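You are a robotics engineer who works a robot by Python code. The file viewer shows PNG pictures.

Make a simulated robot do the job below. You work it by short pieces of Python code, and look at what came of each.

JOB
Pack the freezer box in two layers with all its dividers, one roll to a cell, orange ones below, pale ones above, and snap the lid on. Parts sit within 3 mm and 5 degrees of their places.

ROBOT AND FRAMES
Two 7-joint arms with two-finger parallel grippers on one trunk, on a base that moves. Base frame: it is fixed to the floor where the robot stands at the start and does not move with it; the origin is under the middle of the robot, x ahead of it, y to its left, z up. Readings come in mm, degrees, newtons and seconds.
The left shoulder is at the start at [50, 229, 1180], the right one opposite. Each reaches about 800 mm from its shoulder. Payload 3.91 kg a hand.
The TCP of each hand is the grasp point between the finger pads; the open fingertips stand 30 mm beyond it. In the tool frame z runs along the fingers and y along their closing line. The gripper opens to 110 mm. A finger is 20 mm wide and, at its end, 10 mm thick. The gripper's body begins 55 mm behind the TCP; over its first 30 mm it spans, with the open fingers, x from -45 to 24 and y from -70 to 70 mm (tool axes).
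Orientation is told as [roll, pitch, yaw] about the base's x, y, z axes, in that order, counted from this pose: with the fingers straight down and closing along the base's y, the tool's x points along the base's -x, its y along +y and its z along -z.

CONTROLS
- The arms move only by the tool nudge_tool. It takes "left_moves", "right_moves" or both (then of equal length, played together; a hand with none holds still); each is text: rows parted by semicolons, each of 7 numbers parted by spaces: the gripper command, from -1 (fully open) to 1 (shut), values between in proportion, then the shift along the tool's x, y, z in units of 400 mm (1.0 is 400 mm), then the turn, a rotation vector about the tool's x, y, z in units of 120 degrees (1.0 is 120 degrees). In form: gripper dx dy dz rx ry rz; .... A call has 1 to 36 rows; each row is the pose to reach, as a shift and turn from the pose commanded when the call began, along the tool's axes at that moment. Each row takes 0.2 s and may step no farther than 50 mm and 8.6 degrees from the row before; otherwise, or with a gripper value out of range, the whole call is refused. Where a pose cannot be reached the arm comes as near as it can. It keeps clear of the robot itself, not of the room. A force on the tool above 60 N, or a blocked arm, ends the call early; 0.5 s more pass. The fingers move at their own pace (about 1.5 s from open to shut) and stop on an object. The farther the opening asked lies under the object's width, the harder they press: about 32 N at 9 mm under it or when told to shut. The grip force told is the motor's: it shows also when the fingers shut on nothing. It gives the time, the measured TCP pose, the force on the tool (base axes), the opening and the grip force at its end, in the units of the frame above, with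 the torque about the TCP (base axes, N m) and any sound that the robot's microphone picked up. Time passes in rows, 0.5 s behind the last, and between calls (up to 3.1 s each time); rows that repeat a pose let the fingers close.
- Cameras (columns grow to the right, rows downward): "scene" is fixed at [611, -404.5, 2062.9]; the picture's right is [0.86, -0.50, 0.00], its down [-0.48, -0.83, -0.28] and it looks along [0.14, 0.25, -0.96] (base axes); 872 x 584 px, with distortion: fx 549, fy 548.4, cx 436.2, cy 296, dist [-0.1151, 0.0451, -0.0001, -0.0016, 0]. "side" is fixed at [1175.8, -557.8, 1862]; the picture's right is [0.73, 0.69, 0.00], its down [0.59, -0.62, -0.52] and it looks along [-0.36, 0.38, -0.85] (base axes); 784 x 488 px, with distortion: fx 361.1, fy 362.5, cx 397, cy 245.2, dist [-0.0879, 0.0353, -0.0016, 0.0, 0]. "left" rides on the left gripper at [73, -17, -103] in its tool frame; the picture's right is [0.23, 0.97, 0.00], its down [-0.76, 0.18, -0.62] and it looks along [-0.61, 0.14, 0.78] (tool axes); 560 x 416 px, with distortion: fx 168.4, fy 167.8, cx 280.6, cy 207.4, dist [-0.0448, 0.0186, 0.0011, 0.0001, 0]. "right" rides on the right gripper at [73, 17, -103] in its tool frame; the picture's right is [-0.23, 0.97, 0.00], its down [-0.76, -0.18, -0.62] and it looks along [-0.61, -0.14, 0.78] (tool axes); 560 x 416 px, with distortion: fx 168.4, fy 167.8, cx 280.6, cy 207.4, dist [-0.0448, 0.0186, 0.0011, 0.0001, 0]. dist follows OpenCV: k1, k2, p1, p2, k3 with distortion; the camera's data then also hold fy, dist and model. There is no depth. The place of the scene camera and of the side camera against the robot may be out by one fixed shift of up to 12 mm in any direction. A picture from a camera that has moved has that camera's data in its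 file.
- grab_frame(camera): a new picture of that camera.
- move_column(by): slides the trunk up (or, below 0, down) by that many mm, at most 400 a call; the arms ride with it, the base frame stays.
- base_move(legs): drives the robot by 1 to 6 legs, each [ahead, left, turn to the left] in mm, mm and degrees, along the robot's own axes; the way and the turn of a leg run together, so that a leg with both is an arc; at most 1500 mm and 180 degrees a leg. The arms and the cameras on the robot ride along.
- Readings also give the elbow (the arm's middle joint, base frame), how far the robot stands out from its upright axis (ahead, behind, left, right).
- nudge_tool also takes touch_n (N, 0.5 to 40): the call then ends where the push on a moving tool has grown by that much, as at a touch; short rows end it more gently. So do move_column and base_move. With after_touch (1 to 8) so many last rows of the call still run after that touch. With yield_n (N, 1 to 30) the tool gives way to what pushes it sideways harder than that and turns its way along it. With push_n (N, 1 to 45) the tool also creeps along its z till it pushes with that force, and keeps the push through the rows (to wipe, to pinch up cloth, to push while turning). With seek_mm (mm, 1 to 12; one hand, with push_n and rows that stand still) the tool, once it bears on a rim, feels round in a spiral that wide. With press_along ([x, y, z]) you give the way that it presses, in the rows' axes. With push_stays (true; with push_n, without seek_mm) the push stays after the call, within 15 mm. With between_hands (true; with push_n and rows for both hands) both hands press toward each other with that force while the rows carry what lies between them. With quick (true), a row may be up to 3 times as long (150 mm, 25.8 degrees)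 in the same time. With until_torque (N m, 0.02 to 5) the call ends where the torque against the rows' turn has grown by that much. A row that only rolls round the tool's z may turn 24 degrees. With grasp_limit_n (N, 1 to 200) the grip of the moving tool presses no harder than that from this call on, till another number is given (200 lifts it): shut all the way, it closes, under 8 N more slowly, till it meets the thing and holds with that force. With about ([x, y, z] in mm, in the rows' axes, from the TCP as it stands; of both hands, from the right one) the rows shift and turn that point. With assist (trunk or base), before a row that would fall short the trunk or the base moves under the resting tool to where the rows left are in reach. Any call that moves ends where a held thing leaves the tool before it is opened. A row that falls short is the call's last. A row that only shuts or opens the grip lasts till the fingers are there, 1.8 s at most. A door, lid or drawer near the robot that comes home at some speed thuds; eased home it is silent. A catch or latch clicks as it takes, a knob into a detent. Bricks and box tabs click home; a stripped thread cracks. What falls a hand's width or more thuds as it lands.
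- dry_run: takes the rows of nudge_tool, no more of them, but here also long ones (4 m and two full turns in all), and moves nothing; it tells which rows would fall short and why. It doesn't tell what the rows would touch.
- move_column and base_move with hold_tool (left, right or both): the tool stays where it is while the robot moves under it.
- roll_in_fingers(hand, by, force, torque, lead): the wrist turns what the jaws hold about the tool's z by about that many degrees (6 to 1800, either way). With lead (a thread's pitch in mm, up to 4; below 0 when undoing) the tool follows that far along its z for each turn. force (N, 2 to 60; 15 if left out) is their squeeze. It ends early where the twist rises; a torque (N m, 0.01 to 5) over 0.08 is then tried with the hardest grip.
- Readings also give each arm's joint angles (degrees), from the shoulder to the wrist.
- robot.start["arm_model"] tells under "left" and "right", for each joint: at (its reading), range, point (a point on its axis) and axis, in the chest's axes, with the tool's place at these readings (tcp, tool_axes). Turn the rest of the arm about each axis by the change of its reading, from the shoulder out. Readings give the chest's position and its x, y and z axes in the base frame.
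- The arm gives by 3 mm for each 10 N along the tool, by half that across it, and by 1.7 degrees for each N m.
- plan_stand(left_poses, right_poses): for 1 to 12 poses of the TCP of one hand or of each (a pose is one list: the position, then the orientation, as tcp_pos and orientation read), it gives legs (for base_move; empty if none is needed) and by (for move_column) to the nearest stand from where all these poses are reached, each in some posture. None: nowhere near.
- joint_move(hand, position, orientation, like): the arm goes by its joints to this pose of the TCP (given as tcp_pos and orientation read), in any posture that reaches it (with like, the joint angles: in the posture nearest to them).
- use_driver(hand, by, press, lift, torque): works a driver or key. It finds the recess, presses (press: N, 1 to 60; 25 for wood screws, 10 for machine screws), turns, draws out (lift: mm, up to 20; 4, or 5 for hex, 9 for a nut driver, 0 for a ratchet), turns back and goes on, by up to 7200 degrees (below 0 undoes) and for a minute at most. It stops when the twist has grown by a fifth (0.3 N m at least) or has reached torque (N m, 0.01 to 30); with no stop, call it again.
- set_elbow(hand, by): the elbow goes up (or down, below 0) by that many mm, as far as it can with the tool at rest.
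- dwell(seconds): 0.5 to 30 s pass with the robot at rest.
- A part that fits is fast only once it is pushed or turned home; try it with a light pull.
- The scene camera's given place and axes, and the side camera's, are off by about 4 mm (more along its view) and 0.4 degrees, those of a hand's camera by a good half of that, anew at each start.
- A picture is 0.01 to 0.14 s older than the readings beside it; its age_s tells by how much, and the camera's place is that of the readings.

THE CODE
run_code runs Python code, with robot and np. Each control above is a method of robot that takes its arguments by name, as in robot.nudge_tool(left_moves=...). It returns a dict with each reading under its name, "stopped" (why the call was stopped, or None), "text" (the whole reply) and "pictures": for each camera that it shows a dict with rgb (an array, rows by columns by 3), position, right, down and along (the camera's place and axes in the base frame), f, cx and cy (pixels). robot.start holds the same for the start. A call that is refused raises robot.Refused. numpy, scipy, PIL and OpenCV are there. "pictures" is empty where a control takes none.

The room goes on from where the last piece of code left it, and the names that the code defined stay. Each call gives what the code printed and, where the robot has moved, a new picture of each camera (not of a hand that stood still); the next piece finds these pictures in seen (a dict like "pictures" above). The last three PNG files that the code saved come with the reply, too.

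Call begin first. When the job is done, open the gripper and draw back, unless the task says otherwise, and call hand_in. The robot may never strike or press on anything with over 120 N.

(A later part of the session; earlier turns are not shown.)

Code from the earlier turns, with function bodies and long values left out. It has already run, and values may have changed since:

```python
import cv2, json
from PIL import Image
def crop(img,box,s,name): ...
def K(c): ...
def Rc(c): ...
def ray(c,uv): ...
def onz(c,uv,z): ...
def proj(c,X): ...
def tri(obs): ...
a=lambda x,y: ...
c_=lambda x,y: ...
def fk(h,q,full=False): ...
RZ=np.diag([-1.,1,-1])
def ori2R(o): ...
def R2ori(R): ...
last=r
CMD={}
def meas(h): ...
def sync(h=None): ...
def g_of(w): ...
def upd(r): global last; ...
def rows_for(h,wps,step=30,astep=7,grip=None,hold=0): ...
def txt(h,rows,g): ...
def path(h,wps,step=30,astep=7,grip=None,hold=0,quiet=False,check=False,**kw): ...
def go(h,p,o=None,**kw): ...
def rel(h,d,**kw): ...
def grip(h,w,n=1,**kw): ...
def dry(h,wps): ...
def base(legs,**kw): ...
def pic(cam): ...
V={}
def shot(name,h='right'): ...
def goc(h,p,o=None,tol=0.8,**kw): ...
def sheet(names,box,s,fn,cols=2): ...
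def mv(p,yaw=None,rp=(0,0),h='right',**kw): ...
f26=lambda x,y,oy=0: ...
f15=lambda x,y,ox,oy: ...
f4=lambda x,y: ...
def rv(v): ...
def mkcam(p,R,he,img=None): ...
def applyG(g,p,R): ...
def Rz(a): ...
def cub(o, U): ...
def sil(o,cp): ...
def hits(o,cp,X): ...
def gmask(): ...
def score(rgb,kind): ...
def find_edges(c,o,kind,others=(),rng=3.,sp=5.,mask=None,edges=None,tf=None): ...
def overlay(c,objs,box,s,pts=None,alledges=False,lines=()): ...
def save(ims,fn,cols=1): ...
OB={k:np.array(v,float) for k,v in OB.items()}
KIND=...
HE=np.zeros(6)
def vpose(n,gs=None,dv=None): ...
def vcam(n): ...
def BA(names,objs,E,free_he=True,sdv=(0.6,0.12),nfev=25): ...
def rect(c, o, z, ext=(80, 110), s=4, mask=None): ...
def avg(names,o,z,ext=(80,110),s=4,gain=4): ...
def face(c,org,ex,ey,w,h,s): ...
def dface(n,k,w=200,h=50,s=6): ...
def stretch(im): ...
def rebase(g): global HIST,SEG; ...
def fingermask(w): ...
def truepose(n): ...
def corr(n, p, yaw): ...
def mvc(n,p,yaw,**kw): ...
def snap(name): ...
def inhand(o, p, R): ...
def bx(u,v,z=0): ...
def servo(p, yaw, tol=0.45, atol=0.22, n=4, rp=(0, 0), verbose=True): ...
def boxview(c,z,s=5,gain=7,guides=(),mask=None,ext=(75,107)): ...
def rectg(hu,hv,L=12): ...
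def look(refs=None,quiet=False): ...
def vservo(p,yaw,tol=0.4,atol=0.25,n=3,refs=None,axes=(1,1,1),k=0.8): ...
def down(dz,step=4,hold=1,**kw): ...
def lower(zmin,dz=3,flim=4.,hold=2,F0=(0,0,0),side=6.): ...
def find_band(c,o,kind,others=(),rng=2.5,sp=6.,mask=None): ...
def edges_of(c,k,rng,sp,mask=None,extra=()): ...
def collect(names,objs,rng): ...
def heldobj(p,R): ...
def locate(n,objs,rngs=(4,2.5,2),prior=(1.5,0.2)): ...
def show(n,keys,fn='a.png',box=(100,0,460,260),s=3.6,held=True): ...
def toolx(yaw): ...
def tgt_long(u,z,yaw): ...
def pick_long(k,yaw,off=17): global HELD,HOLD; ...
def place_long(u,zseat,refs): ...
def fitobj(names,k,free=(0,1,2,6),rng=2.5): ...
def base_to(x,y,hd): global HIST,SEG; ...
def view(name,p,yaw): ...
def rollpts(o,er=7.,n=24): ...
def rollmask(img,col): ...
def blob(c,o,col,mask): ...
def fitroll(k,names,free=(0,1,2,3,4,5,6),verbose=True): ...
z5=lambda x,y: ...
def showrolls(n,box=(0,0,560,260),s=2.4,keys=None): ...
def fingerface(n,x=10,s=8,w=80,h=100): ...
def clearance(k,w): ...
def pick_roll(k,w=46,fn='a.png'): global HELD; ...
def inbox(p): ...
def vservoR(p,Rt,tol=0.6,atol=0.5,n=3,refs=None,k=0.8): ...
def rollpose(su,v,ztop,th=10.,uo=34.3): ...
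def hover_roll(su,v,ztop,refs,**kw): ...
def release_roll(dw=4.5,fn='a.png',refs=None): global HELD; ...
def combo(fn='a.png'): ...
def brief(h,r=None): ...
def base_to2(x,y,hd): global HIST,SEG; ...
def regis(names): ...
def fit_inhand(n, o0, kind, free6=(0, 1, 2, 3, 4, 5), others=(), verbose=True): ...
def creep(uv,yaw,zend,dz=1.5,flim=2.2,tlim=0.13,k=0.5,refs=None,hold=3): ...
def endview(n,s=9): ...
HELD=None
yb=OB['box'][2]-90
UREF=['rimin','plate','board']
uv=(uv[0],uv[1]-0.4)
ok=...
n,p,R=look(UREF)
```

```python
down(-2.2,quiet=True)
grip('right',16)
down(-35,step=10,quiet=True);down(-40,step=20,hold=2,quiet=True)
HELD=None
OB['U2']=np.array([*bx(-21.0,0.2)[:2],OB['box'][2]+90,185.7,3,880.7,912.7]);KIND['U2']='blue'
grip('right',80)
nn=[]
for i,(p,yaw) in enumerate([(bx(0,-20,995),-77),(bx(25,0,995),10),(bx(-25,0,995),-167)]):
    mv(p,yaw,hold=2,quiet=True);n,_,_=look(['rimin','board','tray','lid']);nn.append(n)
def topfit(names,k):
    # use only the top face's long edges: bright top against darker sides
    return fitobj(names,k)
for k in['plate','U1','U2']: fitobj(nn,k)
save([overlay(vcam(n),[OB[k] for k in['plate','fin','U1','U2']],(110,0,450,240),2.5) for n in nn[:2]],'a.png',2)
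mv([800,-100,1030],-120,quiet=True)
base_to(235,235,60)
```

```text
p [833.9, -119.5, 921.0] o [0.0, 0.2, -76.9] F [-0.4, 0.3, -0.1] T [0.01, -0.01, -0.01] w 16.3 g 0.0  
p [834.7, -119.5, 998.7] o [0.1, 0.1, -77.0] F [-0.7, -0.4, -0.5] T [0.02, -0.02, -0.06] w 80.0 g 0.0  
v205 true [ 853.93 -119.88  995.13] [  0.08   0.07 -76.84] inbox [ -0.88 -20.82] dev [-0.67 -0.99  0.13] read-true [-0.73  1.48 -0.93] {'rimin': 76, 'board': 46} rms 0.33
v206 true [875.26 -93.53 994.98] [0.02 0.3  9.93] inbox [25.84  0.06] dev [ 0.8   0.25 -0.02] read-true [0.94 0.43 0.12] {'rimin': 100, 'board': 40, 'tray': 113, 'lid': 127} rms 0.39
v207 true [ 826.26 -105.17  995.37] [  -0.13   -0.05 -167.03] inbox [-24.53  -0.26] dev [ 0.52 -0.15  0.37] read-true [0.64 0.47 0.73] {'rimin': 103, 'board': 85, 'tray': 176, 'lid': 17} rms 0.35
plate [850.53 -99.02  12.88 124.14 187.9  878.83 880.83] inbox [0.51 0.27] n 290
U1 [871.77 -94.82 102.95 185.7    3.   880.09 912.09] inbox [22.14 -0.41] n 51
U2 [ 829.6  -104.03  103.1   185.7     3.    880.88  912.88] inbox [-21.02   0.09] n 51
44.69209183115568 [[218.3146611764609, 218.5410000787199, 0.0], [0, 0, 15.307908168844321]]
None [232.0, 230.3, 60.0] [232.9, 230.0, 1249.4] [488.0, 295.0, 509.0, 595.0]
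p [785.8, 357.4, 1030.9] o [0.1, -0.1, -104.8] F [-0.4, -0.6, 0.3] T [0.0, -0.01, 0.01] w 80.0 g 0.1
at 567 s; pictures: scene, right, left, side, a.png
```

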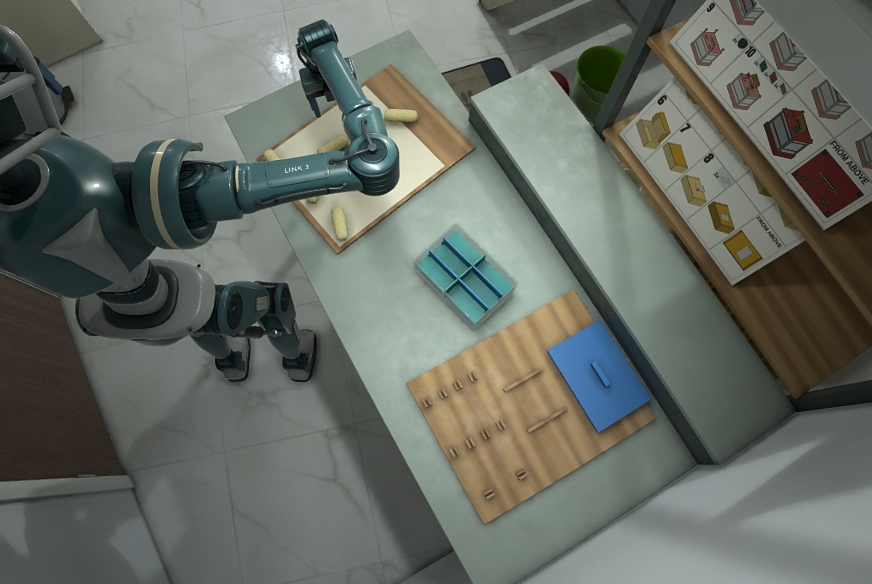

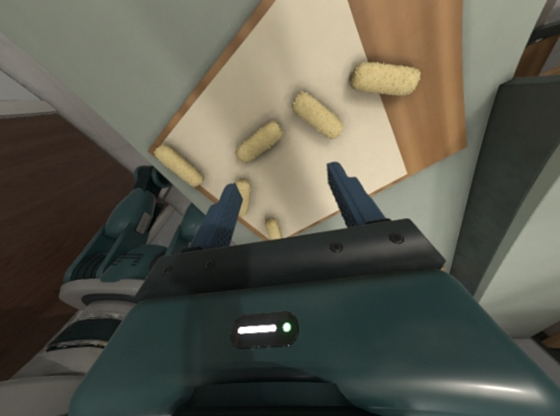

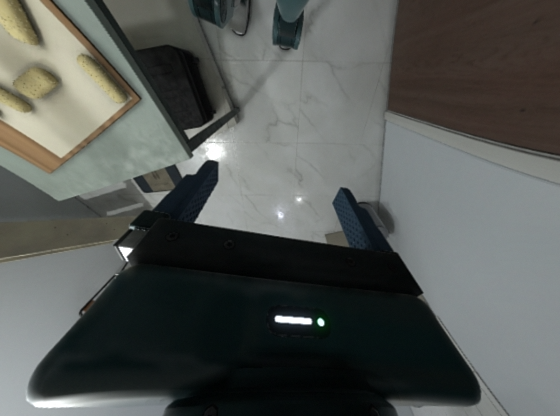

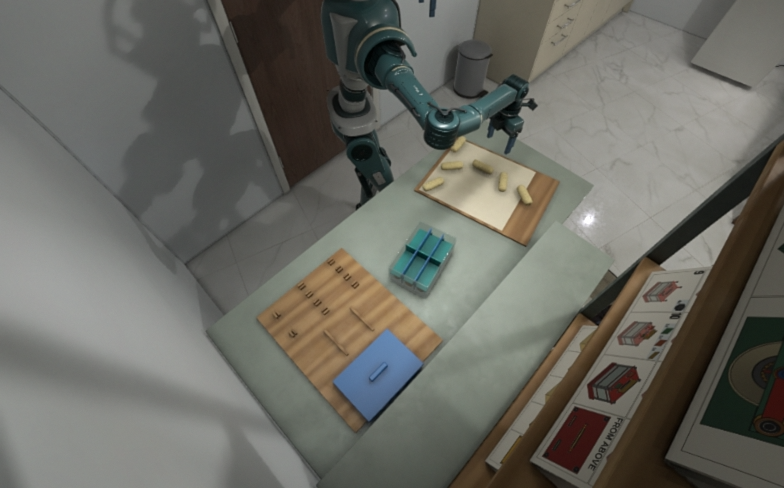

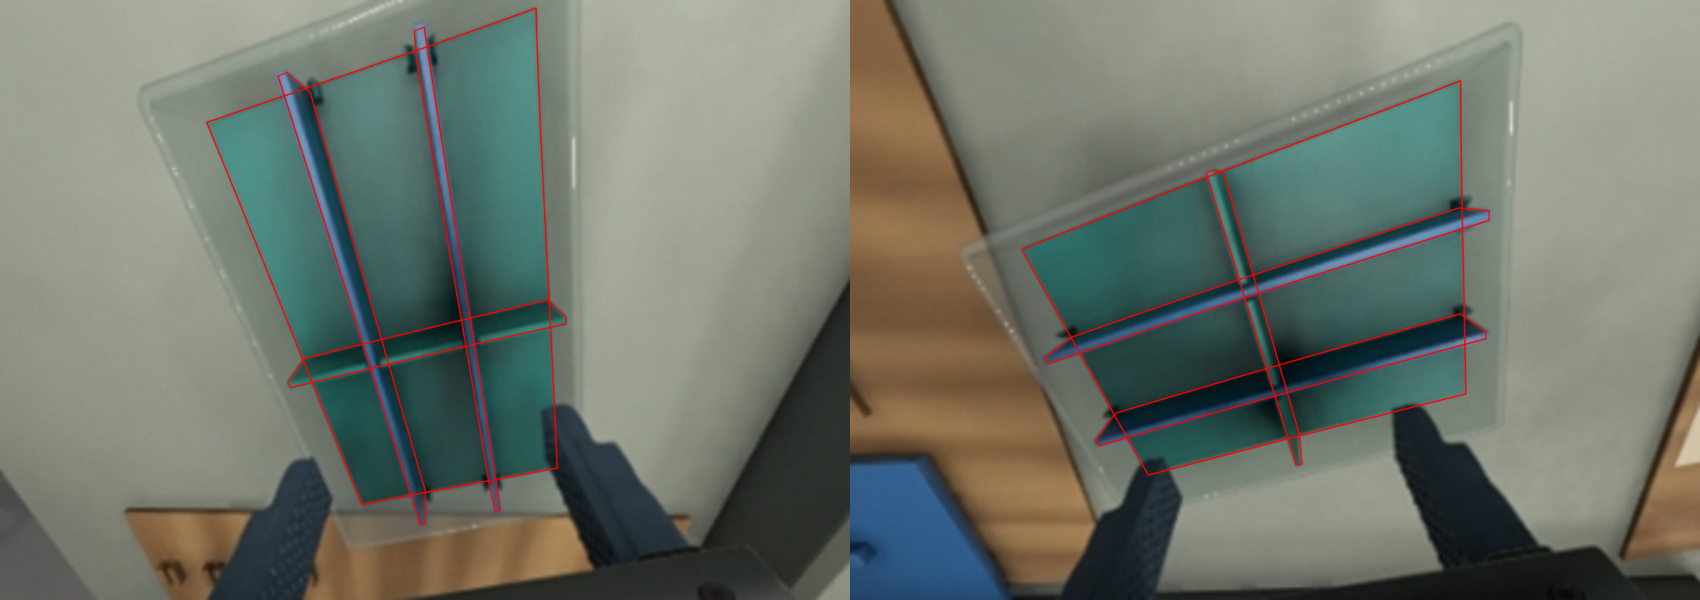

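```python
OB['U1'][5:7]=OB['U2'][5:7]=[880.7,912.7]
LREF=['rimin','plate','board']
def hover_up(su,v):
    yb=OB['box'][2]-90;R=ori2R([0,0,yb]);p=bx(su*43+0.3,v+0.2,(927.3 if su else 921.5)+24)
    mv([p[0],p[1],995],yb,step=25,astep=6,quiet=True)
    go('right',p+[0,0,12],R,step=10,hold=2,quiet=True)
    n=vservoR(p+[0,0,12],R,refs=LREF,tol=0.8,n=2)
    r=down(12,step=4,hold=2);assert not r['stopped'] and np.linalg.norm(r['right_force'])<3
    look(LREF)
def release_roll(dw=6,fn='a.png',refs=None):
    global HELD
    w=last['right_width']+dw
    grip('right',w);r=upd(robot.dwell(seconds=0.5))
    a=pic('right');HELD=None
    down(-12,step=6,quiet=True)
    r=down(-35,step=15,hold=1)
    b=pic('right')
    save([overlay(a,[],(130,20,430,250),2.6),overlay(b,[],(130,20,430,250),2.6)],fn,2)
pick_roll('p5',fn='a.png')
hover_up(1,-47.7)
Image.open('a.png').resize((920,420)).save('a.png')
```

```text
p5 [847.69 357.05 859.   -60.2   83.25  14.73  12.  ] 1 rms 0.61
clear 18.437961660234656
p [845.9, 356.6, 882.9] o [-0.2, -0.2, -60.1] F [0.5, -0.5, -0.4] T [0.0, 0.0, -0.01] w 46.1 g 0.1  
p [845.8, 356.6, 882.9] o [-0.2, -0.2, -60.1] F [0.4, -0.1, -0.6] T [0.0, 0.0, -0.01] w 29.4 g 9.1  
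p [845.8, 356.6, 882.9] o [-0.2, -0.2, -60.1] F [0.2, -0.7, 0.5] T [0.0, 0.0, -0.02] w 29.4 g 8.7  
p [847.0, 359.1, 988.1] o [-0.2, -0.2, -60.1] F [0.5, -0.4, -1.3] T [-0.01, 0.04, 0.02] w 29.4 g 8.7  
vservo 1 v211 err(box) [-0.55 -0.4   0.53] [ 0.11 -0.14 -0.06] cmd-true [ 1.26  1.58 -1.27] F [0.1, -0.4, 0.1] {'rimin': 55, 'plate': 32, 'board': 68}
p [904.2, -135.5, 951.4] o [0.0, -0.1, -76.9] F [0.5, -1.1, -0.7] T [0.01, -0.02, 0.01] w 29.4 g 9.0  
v212 true [ 903.34 -136.33  950.76] [  0.02  -0.11 -76.97] inbox [ 43.58 -47.95] dev [-0.45 -1.44  0.21] read-true [0.86 0.83 0.64] {'rimin': 47, 'plate': 33, 'board': 62} rms 0.41
at 585 s; pictures: scene, right, side, a.png
```

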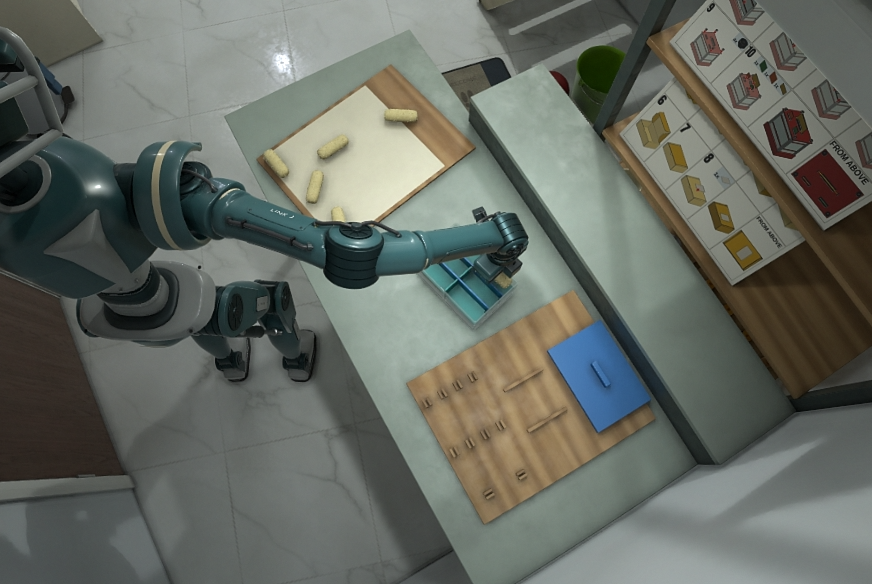

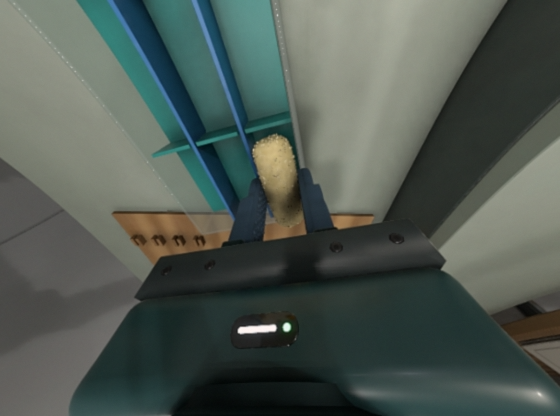

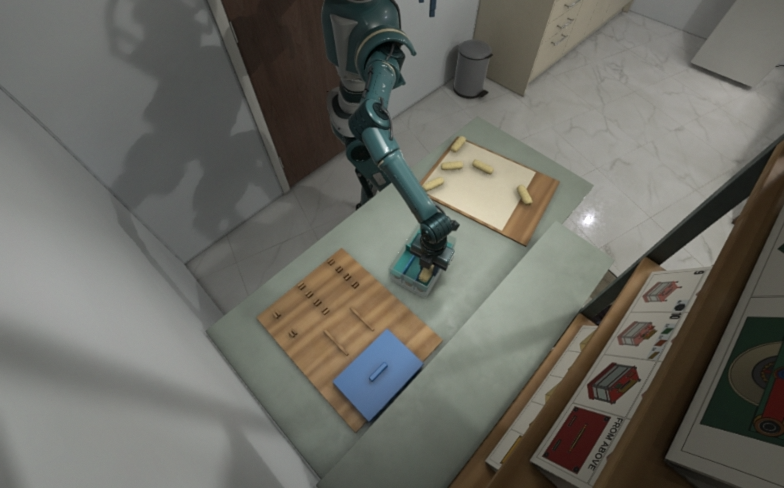

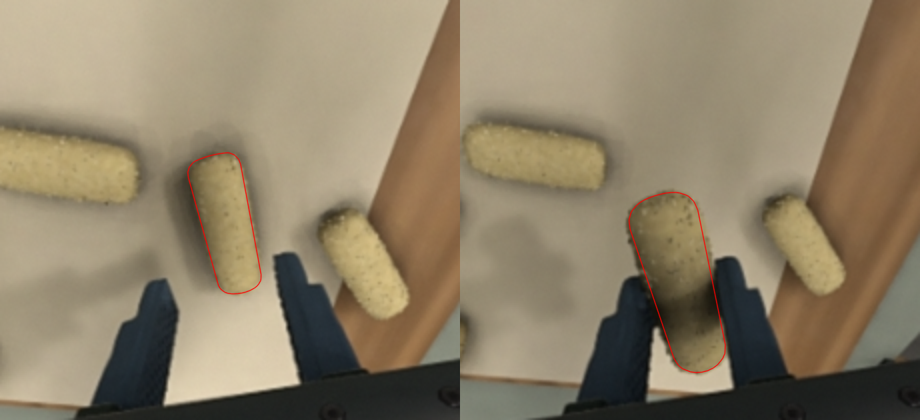

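```python
release_roll(fn='/tmp/x.bmp')
pick_roll('p6',fn='/tmp/y.bmp')
hover_up(1,47.7);combo()
```

```text
p [904.1, -135.6, 951.5] o [0.0, -0.1, -76.9] F [0.3, 0.6, 0.2] T [0.03, -0.02, -0.01] w 35.3 g 0.0  
p [904.4, -134.3, 997.1] o [0.0, -0.1, -76.8] F [0.0, 0.6, 0.0] T [-0.02, -0.03, 0.02] w 35.3 g 0.1  
p6 [938.97 360.26 859.   -33.44  83.99  13.93  12.  ] 1 rms 0.5
clear 124.27707663294018
p [938.6, 358.5, 882.8] o [-0.3, -0.2, -33.2] F [0.2, -0.6, 0.9] T [0.02, 0.02, 0.01] w 45.6 g 0.0  
p [938.6, 358.6, 882.9] o [-0.3, -0.2, -33.2] F [-0.4, 0.1, -0.6] T [-0.01, 0.04, -0.05] w 29.5 g 8.7  
p [938.6, 358.6, 882.9] o [-0.3, -0.2, -33.2] F [-0.4, 0.1, -0.4] T [-0.02, 0.02, 0.0] w 29.5 g 8.9  
p [937.8, 359.0, 986.6] o [-0.3, -0.2, -33.2] F [-0.3, 0.2, -0.1] T [-0.01, -0.02, -0.05] w 29.5 g 8.4  
vservo 2 v217 err(box) [-0.32 -1.01  0.2 ] [-0.14  0.08  0.19] cmd-true [ 0.97  2.12 -0.86] F [0.5, 0.2, 0.1] {'rimin': 42, 'plate': 22, 'board': 31}
p [881.2, -42.7, 950.5] o [-0.1, -0.1, -76.8] F [-0.8, 0.6, 0.0] T [0.0, 0.01, 0.03] w 29.5 g 8.7  
v218 true [881.25 -43.05 950.4 ] [ -0.06  -0.06 -76.86] inbox [43.02 47.91] dev [-1.16 -1.12 -0.24] read-true [-0.05  0.35  0.1 ] {'rimin': 39, 'plate': 23, 'board': 1} rms 0.36
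at 607 s; pictures: scene, right, side, a.png
```

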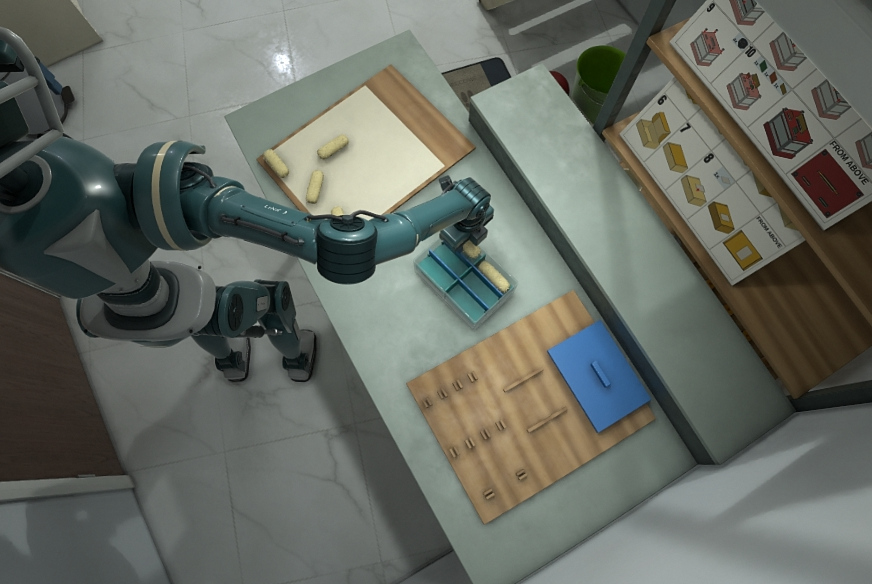

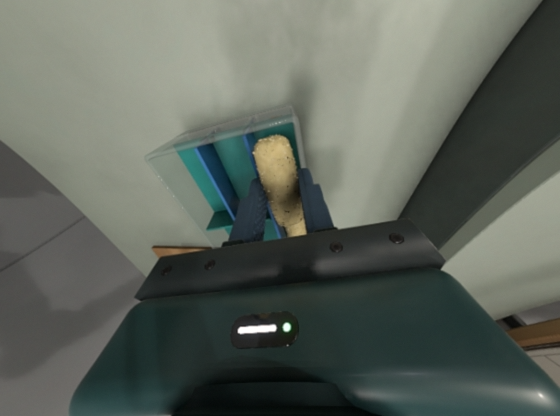

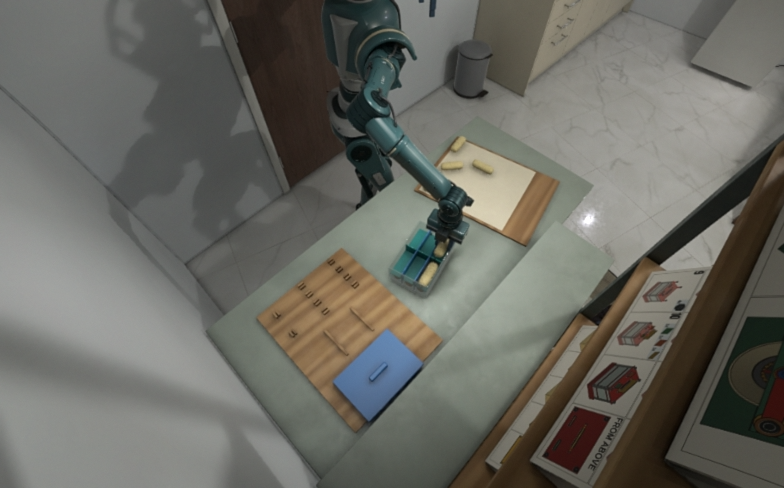

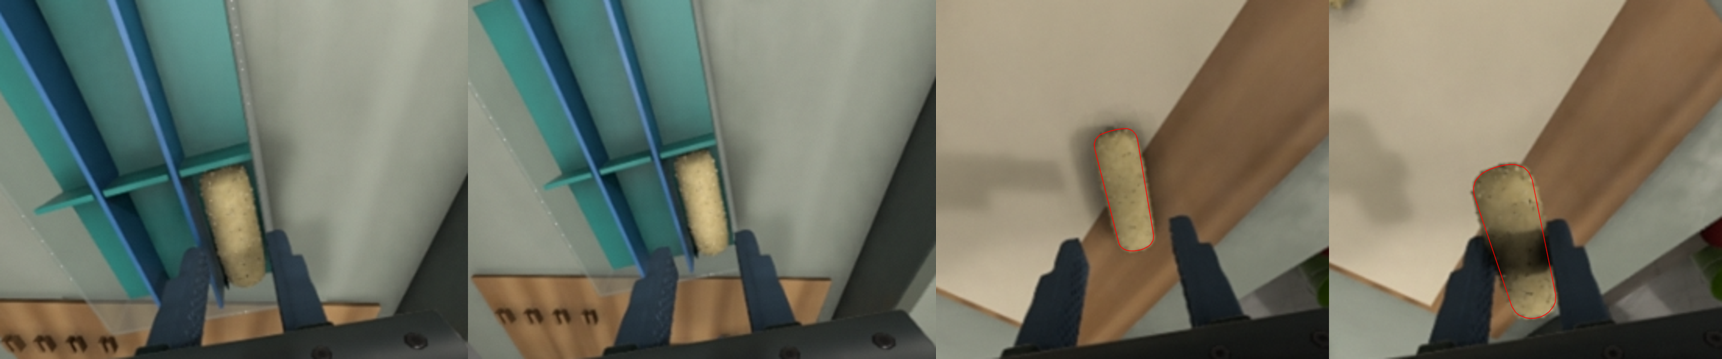

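```python
release_roll(fn='/tmp/x.bmp')
pick_roll('p4',fn='/tmp/y.bmp')
hover_up(-1,-47.7);combo();print(last['right_elbow'],last['right_joint angles'])
```

```text
p [881.3, -42.6, 950.5] o [0.0, 0.1, -77.2] F [0.6, 0.3, -0.9] T [0.02, -0.01, 0.05] w 35.6 g 0.0  
p [882.4, -43.4, 997.7] o [0.0, 0.0, -77.2] F [0.7, -1.0, -0.2] T [0.02, 0.05, -0.01] w 35.6 g 0.0  
p4 [748.74 366.16 859.     8.23  83.71  14.94  12.  ] 1 rms 0.59
clear 53.007978640856535
p [747.3, 365.5, 881.7] o [0.4, -0.1, -172.0] F [-0.5, -0.5, -0.6] T [-0.01, 0.0, 0.0] w 45.6 g 0.0  
p [747.1, 365.4, 882.1] o [0.4, -0.1, -172.0] F [0.4, 0.6, -0.3] T [0.0, 0.02, -0.01] w 29.2 g 8.8  
p [747.1, 365.4, 882.1] o [0.4, -0.1, -172.0] F [-0.6, -0.2, 1.2] T [0.0, 0.0, -0.02] w 29.6 g 8.6  
p [748.8, 365.4, 988.8] o [0.4, -0.1, -172.0] F [0.0, 0.0, -0.7] T [0.01, 0.01, -0.02] w 29.6 g 9.1  
vservo 1 v222 err(box) [-0.38 -0.61  0.12] [-0.14  0.06 -0.03] cmd-true [ 0.24  2.07 -0.93] F [0.8, 0.2, -0.4] {'rimin': 54, 'plate': 22, 'board': 81}
p [819.6, -155.2, 950.8] o [-0.2, -0.1, -77.1] F [0.3, -0.3, -1.0] T [0.01, 0.02, -0.01] w 29.6 g 8.3  
v223 true [ 818.59 -156.23  951.17] [ -0.13  -0.13 -77.06] inbox [-43.48 -48.29] dev [-0.58 -2.33  0.69] read-true [ 1.01  1.03 -0.37] {'rimin': 53, 'plate': 19, 'board': 65} rms 0.41
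[563.0, -130.1, 1297.4] [73.0, 133.4, -113.8, 80.1, -69.4, 57.6, -104.9]
at 631 s; pictures: scene, right, side, a.png
```

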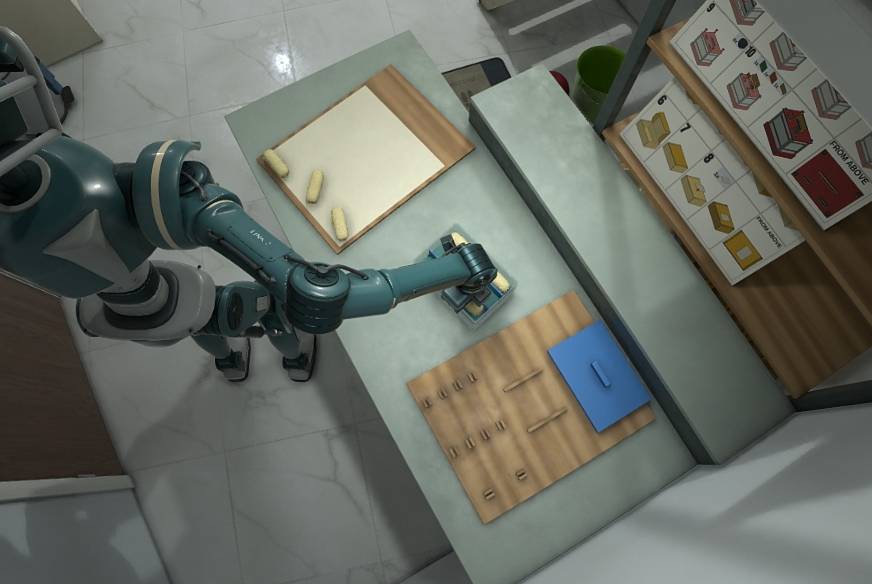

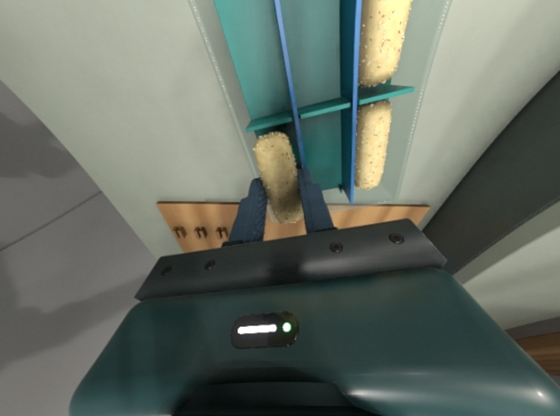

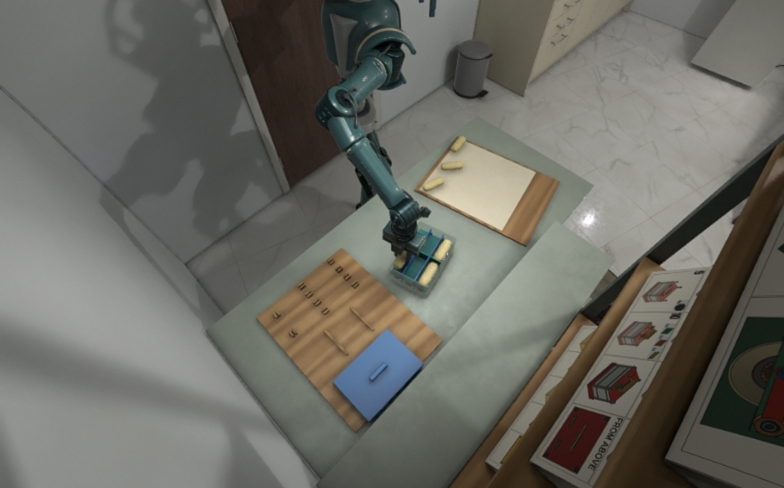

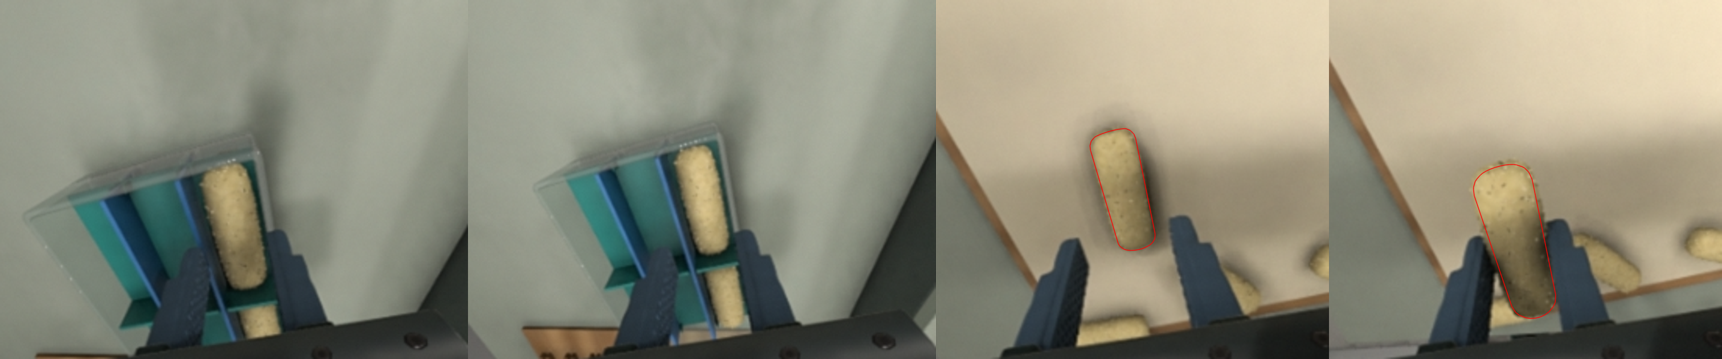

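```python
def heldview(img,s=4.5):
    c=mkcam(np.zeros(3),RZ,HE,img);im=overlay(c,[],(220,110,340,250),s)
    h=cv2.convexHull(((proj(c,rollpts([0,0,-24,0,82,14.5,13]))+.5-[220,110])*s).astype(np.float32));cv2.polylines(im,[np.round(h*8).astype(np.int32)],True,(255,0,0),1,cv2.LINE_AA,3)
    return im
save([heldview(V[n]['rgb']) for n in['v212','v220','v223']],'a.png',3)
```

```text
at 631 s; pictures: a.png
```

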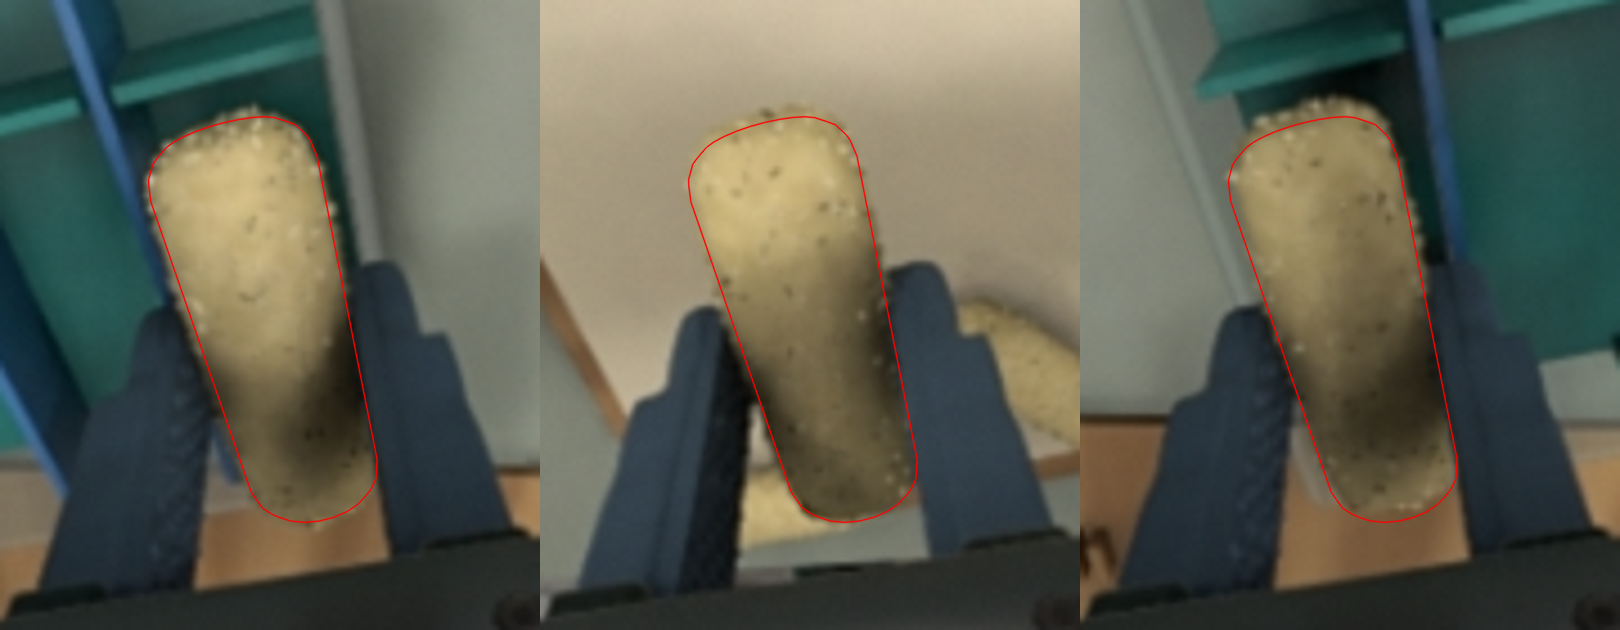

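```python
go('right',CMD['right'][0]+Rz(13)@np.array([0.3,-1.5,0]),hold=2,quiet=True)
release_roll(fn='/tmp/x.bmp')
mv([800,100,1000],-100,quiet=True)
dry('right',[([720,260,990],[0,0,-129]),([660,289,985],[0,0,-129]),([660,289,883],[0,0,-129])])
pick_roll('p2',fn='/tmp/y.bmp');print(last['right_elbow'],last['right_joint angles'])
mv([760,220,995],-110,step=20,quiet=True)
hover_up(-1,47.7);combo();save([heldview(pic('right')['rgb'],3)],'b.png')
```

```text
p [819.4, -156.2, 951.7] o [-0.3, 0.0, -77.1] F [0.5, -1.0, -0.3] T [-0.01, 0.02, 0.01] w 35.3 g 0.1  
p [820.0, -156.3, 997.4] o [-0.2, -0.1, -77.1] F [-0.5, 0.0, 0.6] T [-0.01, 0.0, -0.01] w 35.3 g 0.0  
every row is in reach
p2 [ 660.3   289.55  859.   -129.13   84.37   14.21   12.  ] 1 rms 0.41
clear 43.85987612067163
p [659.2, 289.9, 882.9] o [0.1, -0.3, -129.2] F [-0.7, 0.1, 0.1] T [0.01, 0.01, -0.03] w 45.4 g 0.0  
p [659.4, 289.7, 882.9] o [0.1, -0.3, -129.2] F [0.3, -0.8, -1.1] T [0.0, 0.0, 0.04] w 29.8 g 8.5  
p [659.4, 289.7, 882.9] o [0.1, -0.3, -129.2] F [-0.5, 0.1, 1.6] T [0.02, -0.04, 0.02] w 29.2 g 8.9  
p [660.7, 289.6, 989.9] o [0.1, -0.3, -129.2] F [-0.3, 0.3, -1.3] T [-0.01, -0.03, 0.04] w 29.2 g 8.9  
[726.6, 7.5, 1254.2] [43.2, 94.3, -60.5, 138.9, -100.9, 76.7, 55.9]
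vservo 1 v227 err(box) [-0.64  0.1   0.69] [-0.2   0.06  0.14] cmd-true [ 0.63  2.37 -1.31] F [-0.3, 0.2, 0.1] {'rimin': 40, 'plate': 4, 'board': 18}
p [797.8, -60.6, 950.1] o [-0.1, -0.2, -76.8] F [-0.1, 0.1, -0.4] T [0.0, -0.01, 0.03] w 29.2 g 9.0  
v228 true [797.05 -62.24 950.15] [ -0.09  -0.15 -76.9 ] inbox [-43.34  48.13] dev [-0.66 -2.24 -0.54] read-true [ 0.75  1.64 -0.05] {'rimin': 31, 'board': 13} rms 0.5
at 654 s; pictures: scene, right, side, a.png, b.png
```

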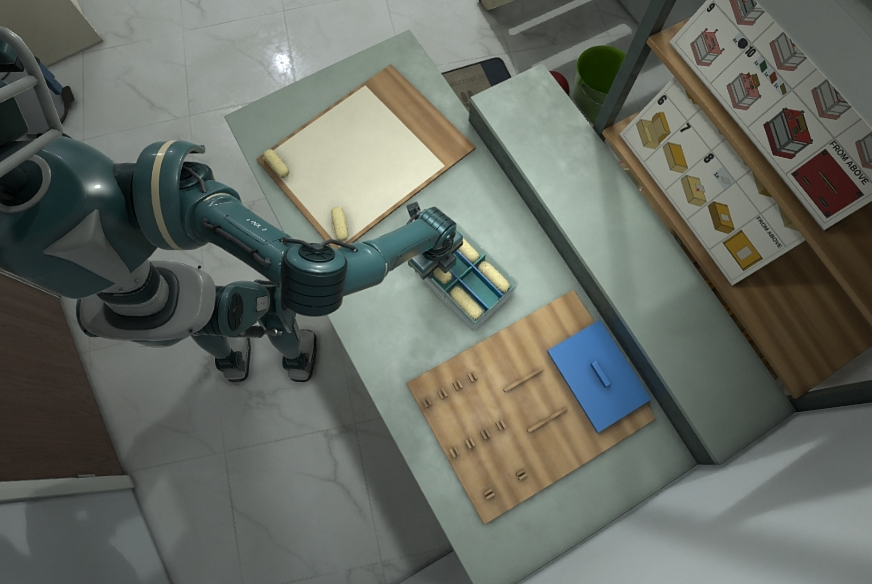

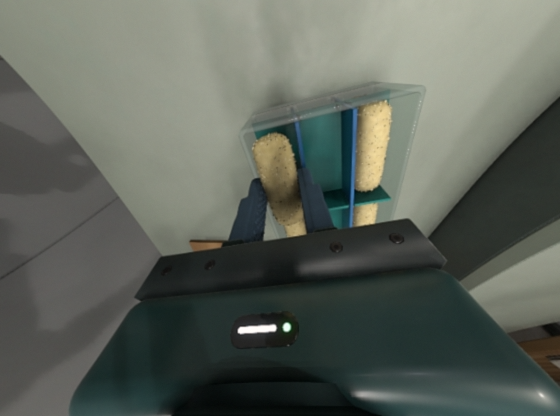

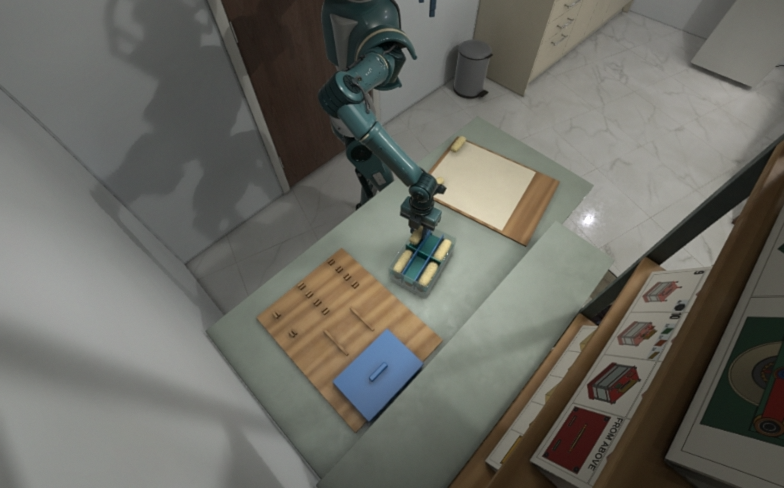

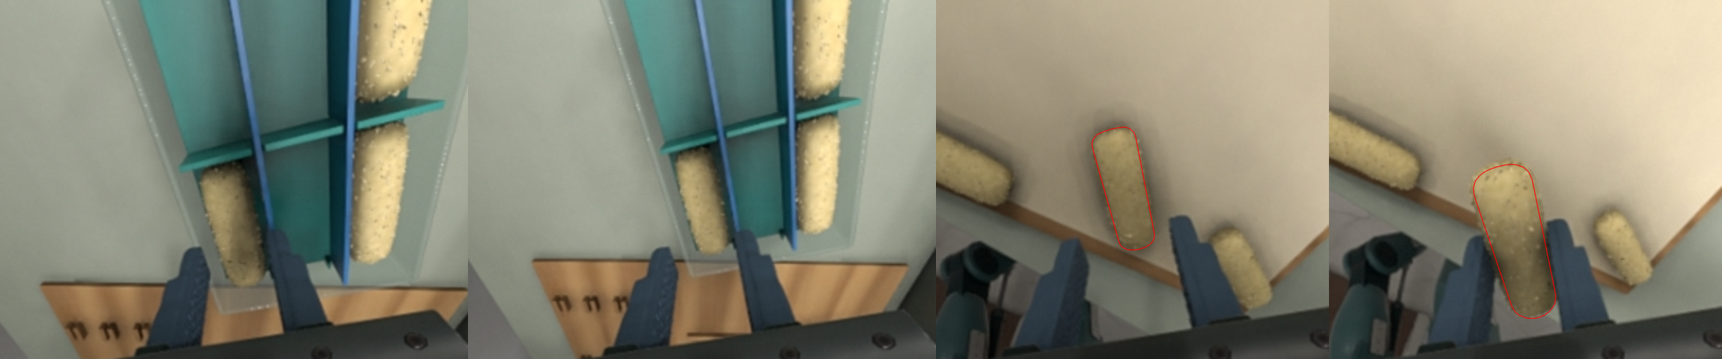

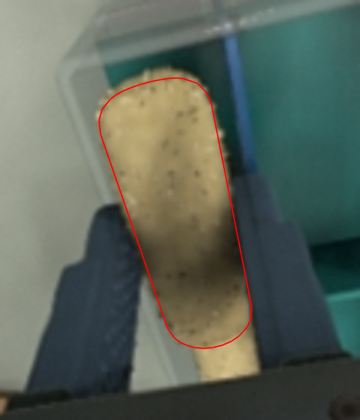

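```python
go('right',CMD['right'][0]+Rz(13)@np.array([0.3,-2,0]),hold=2,quiet=True)
release_roll(fn='/tmp/x.bmp')
mv([790,150,1000],-85,quiet=True)
mv([700,360,990],-80,quiet=True)
dry('right',[([604,397,985],[0,0,-80]),([604,397,883],[0,0,-80])]);print(last['right_elbow'],last['right_joint angles'])
pick_roll('p3',fn='/tmp/y.bmp');print(last['right_elbow'],last['right_joint angles'])
mv([700,360,995],-80,step=20,quiet=True);mv([790,200,995],-80,step=20,quiet=True)
hover_up(0,-47.7);combo();save([heldview(pic('right')['rgb'],3)],'b.png')
```

```text
p [797.0, -63.7, 950.3] o [-0.1, -0.2, -76.8] F [0.0, -0.2, -0.2] T [-0.02, 0.01, 0.01] w 35.5 g 0.1  
p [796.9, -62.4, 998.6] o [0.0, -0.2, -76.8] F [-0.7, -0.5, 0.7] T [-0.01, 0.01, 0.03] w 35.5 g 0.1  
every row is in reach
[746.6, 65.9, 1199.7] [47.5, 78.3, -57.0, 123.3, -101.7, 87.2, 2.8]
p3 [606.73 396.79 859.   -81.92  83.41  14.14  12.  ] 1 rms 0.32
clear 179.15805664490486
p [605.9, 397.2, 883.2] o [-0.4, 0.1, -81.8] F [-1.0, -0.1, 0.7] T [0.0, 0.04, -0.02] w 45.6 g 0.1  
p [605.1, 397.1, 883.2] o [0.2, -0.1, -81.8] F [0.3, -0.5, 0.2] T [0.0, -0.03, 0.04] w 29.4 g 9.0  
p [605.1, 397.1, 883.2] o [0.2, -0.1, -81.8] F [0.9, 0.3, -0.7] T [0.01, 0.0, 0.0] w 29.5 g 8.5  
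p [605.7, 395.8, 988.1] o [0.1, 0.0, -81.8] F [0.2, -0.9, -1.0] T [0.03, 0.01, -0.01] w 29.5 g 8.6  
[751.6, 134.5, 1154.5] [52.6, 63.5, -62.8, 131.1, -106.6, 95.2, 24.7]
vservo 1 v232 err(box) [-0.35  0.   -0.05] [-0.14  0.29  0.2 ] cmd-true [ 1.2   0.91 -0.75] F [0.3, 0.8, 0.3] {'rimin': 71, 'plate': 4, 'board': 79}
p [861.6, -145.4, 945.6] o [-0.3, -0.2, -76.8] F [-0.6, -1.1, 0.5] T [0.03, -0.02, 0.01] w 29.5 g 8.6  
v233 true [ 861.29 -146.45  945.57] [ -0.28  -0.15 -76.83] inbox [  0.32 -48.36] dev [-0.64 -1.67  0.86] read-true [0.31 1.05 0.03] {'rimin': 69, 'plate': 4, 'board': 67} rms 0.33
at 682 s; pictures: scene, right, side, a.png, b.png
```

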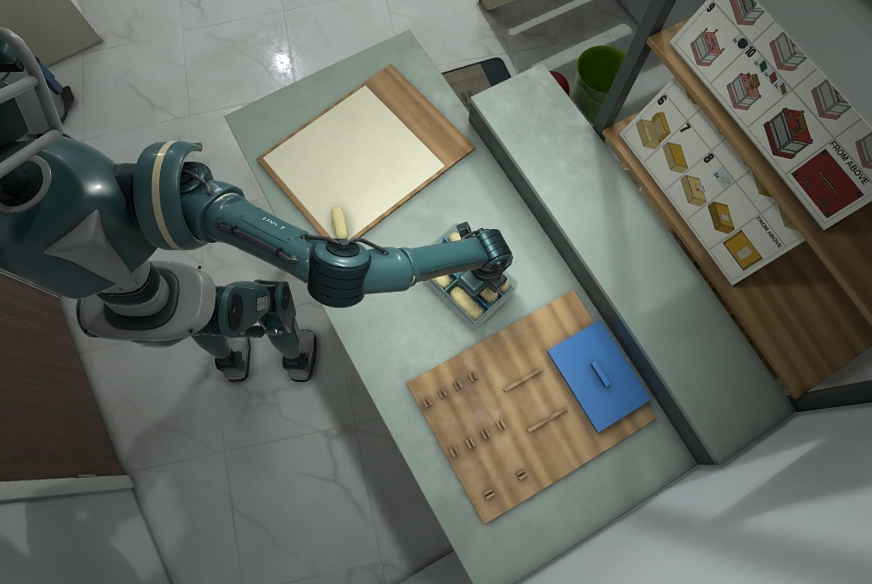

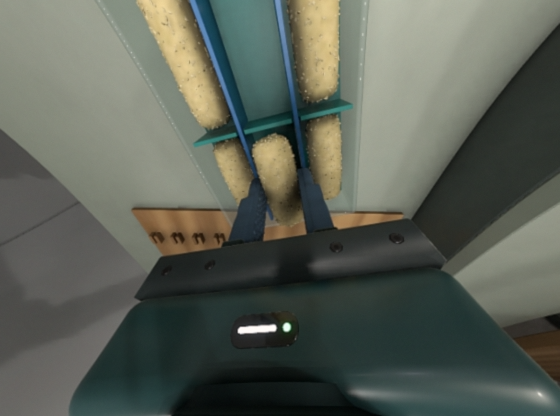

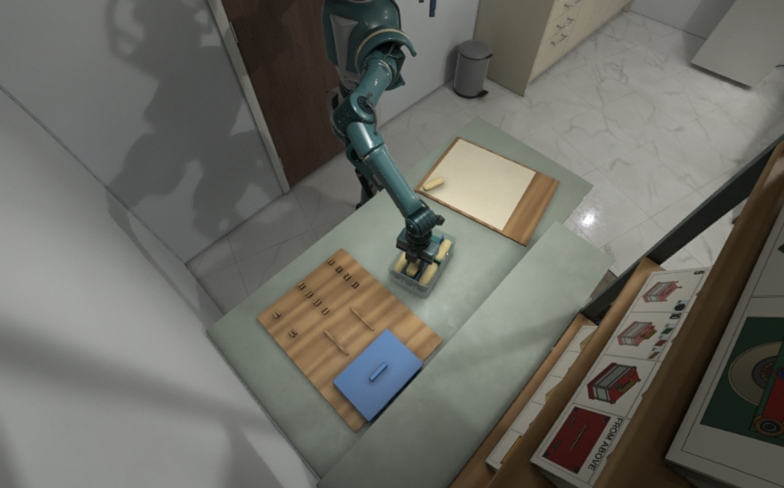

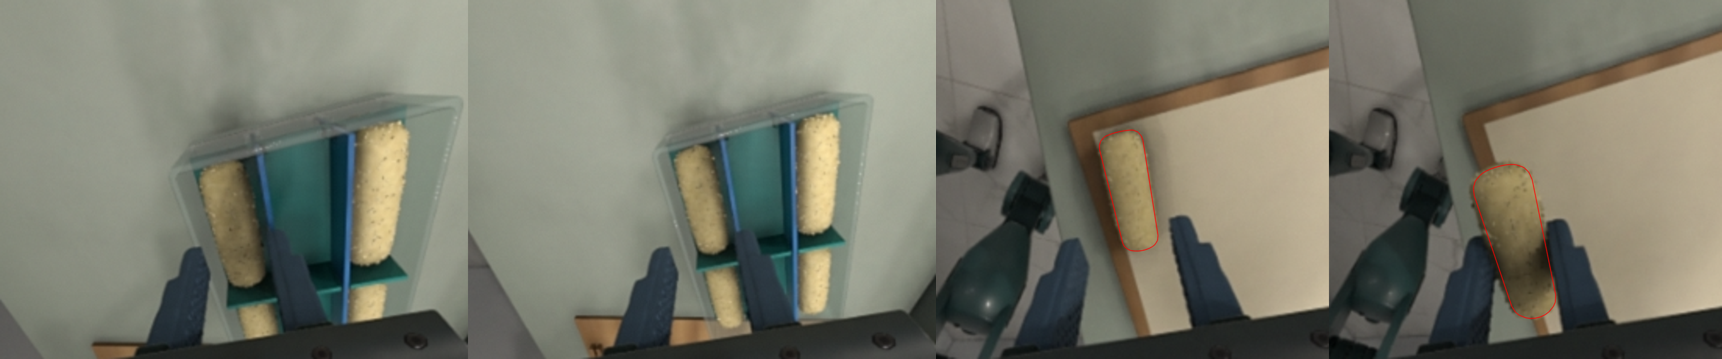

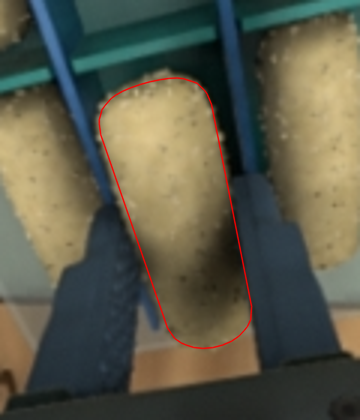

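```python
release_roll(fn='/tmp/x.bmp')
mv([790,150,1020],-90,quiet=True)
base_to(230,100,60)
mv([720,140,990],-100,quiet=True)
dry('right',[([667,173,985],[0,0,-105]),([667,173,883],[0,0,-105])])
pick_roll('p1',fn='/tmp/y.bmp');print(last['right_elbow'],last['right_joint angles'])
mv([760,120,995],-95,step=20,quiet=True)
hover_up(0,47.7);combo();save([heldview(pic('right')['rgb'],3)],'b.png')
```

```text
p [861.4, -145.6, 945.6] o [-0.1, 0.3, -76.7] F [-1.0, -0.9, 0.4] T [0.01, 0.0, 0.01] w 35.5 g 0.0  
p [861.0, -145.7, 992.2] o [-0.1, 0.3, -76.7] F [-0.2, -1.1, -0.9] T [-0.01, -0.01, -0.03] w 35.5 g 0.0  
59.94524961451476 [[-112.21575209735573, -64.23764458029889, 0.0]]
None [229.8, 102.5, 59.9] [230.4, 104.1, 1245.3] [359.0, 295.0, 509.0, 584.0]
p [789.1, 21.1, 1019.2] o [0.0, -0.3, -90.0] F [-0.4, -0.1, 0.7] T [0.0, -0.01, -0.02] w 35.5 g 0.2  
every row is in reach
p1 [ 668.28  169.34  859.   -107.12   85.14   14.3    12.  ] 1 rms 0.66
clear 1000000000.0
p [668.5, 168.5, 883.7] o [-0.2, 0.1, -107.1] F [0.1, -0.2, 0.5] T [0.04, -0.02, -0.02] w 45.4 g 0.0  
p [668.6, 168.8, 883.7] o [-0.2, 0.1, -107.1] F [0.3, -0.2, 0.7] T [0.02, -0.01, -0.01] w 29.5 g 9.2  
p [668.6, 168.8, 883.7] o [-0.2, 0.1, -107.1] F [-0.7, -0.4, -0.1] T [-0.03, 0.03, -0.02] w 29.5 g 9.4  
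p [667.5, 169.3, 988.2] o [-0.1, 0.1, -107.1] F [0.0, -0.6, -0.6] T [-0.02, -0.02, -0.05] w 29.6 g 8.9  
[727.7, -116.7, 1253.2] [33.7, 93.2, -50.8, 136.7, -100.7, 76.2, 32.7]
vservo 1 v237 err(box) [-0.1   0.08 -0.28] [-0.16  0.15  0.2 ] cmd-true [1.36 0.19 1.27] F [-0.4, -0.7, -0.5] {'rimin': 38, 'plate': 3, 'board': 21}
p [840.9, -50.6, 946.4] o [-0.3, -0.1, -76.8] F [-0.4, -0.8, -0.2] T [-0.03, 0.01, 0.0] w 29.6 g 9.0  
v238 true [840.39 -52.17 945.72] [ -0.25  -0.11 -76.8 ] inbox [ 1.15 48.2 ] dev [-0.48  0.24 -0.77] read-true [0.51 1.57 0.68] {'rimin': 47, 'plate': 3} rms 0.32
at 707 s; pictures: scene, right, left, side, a.png, b.png
```

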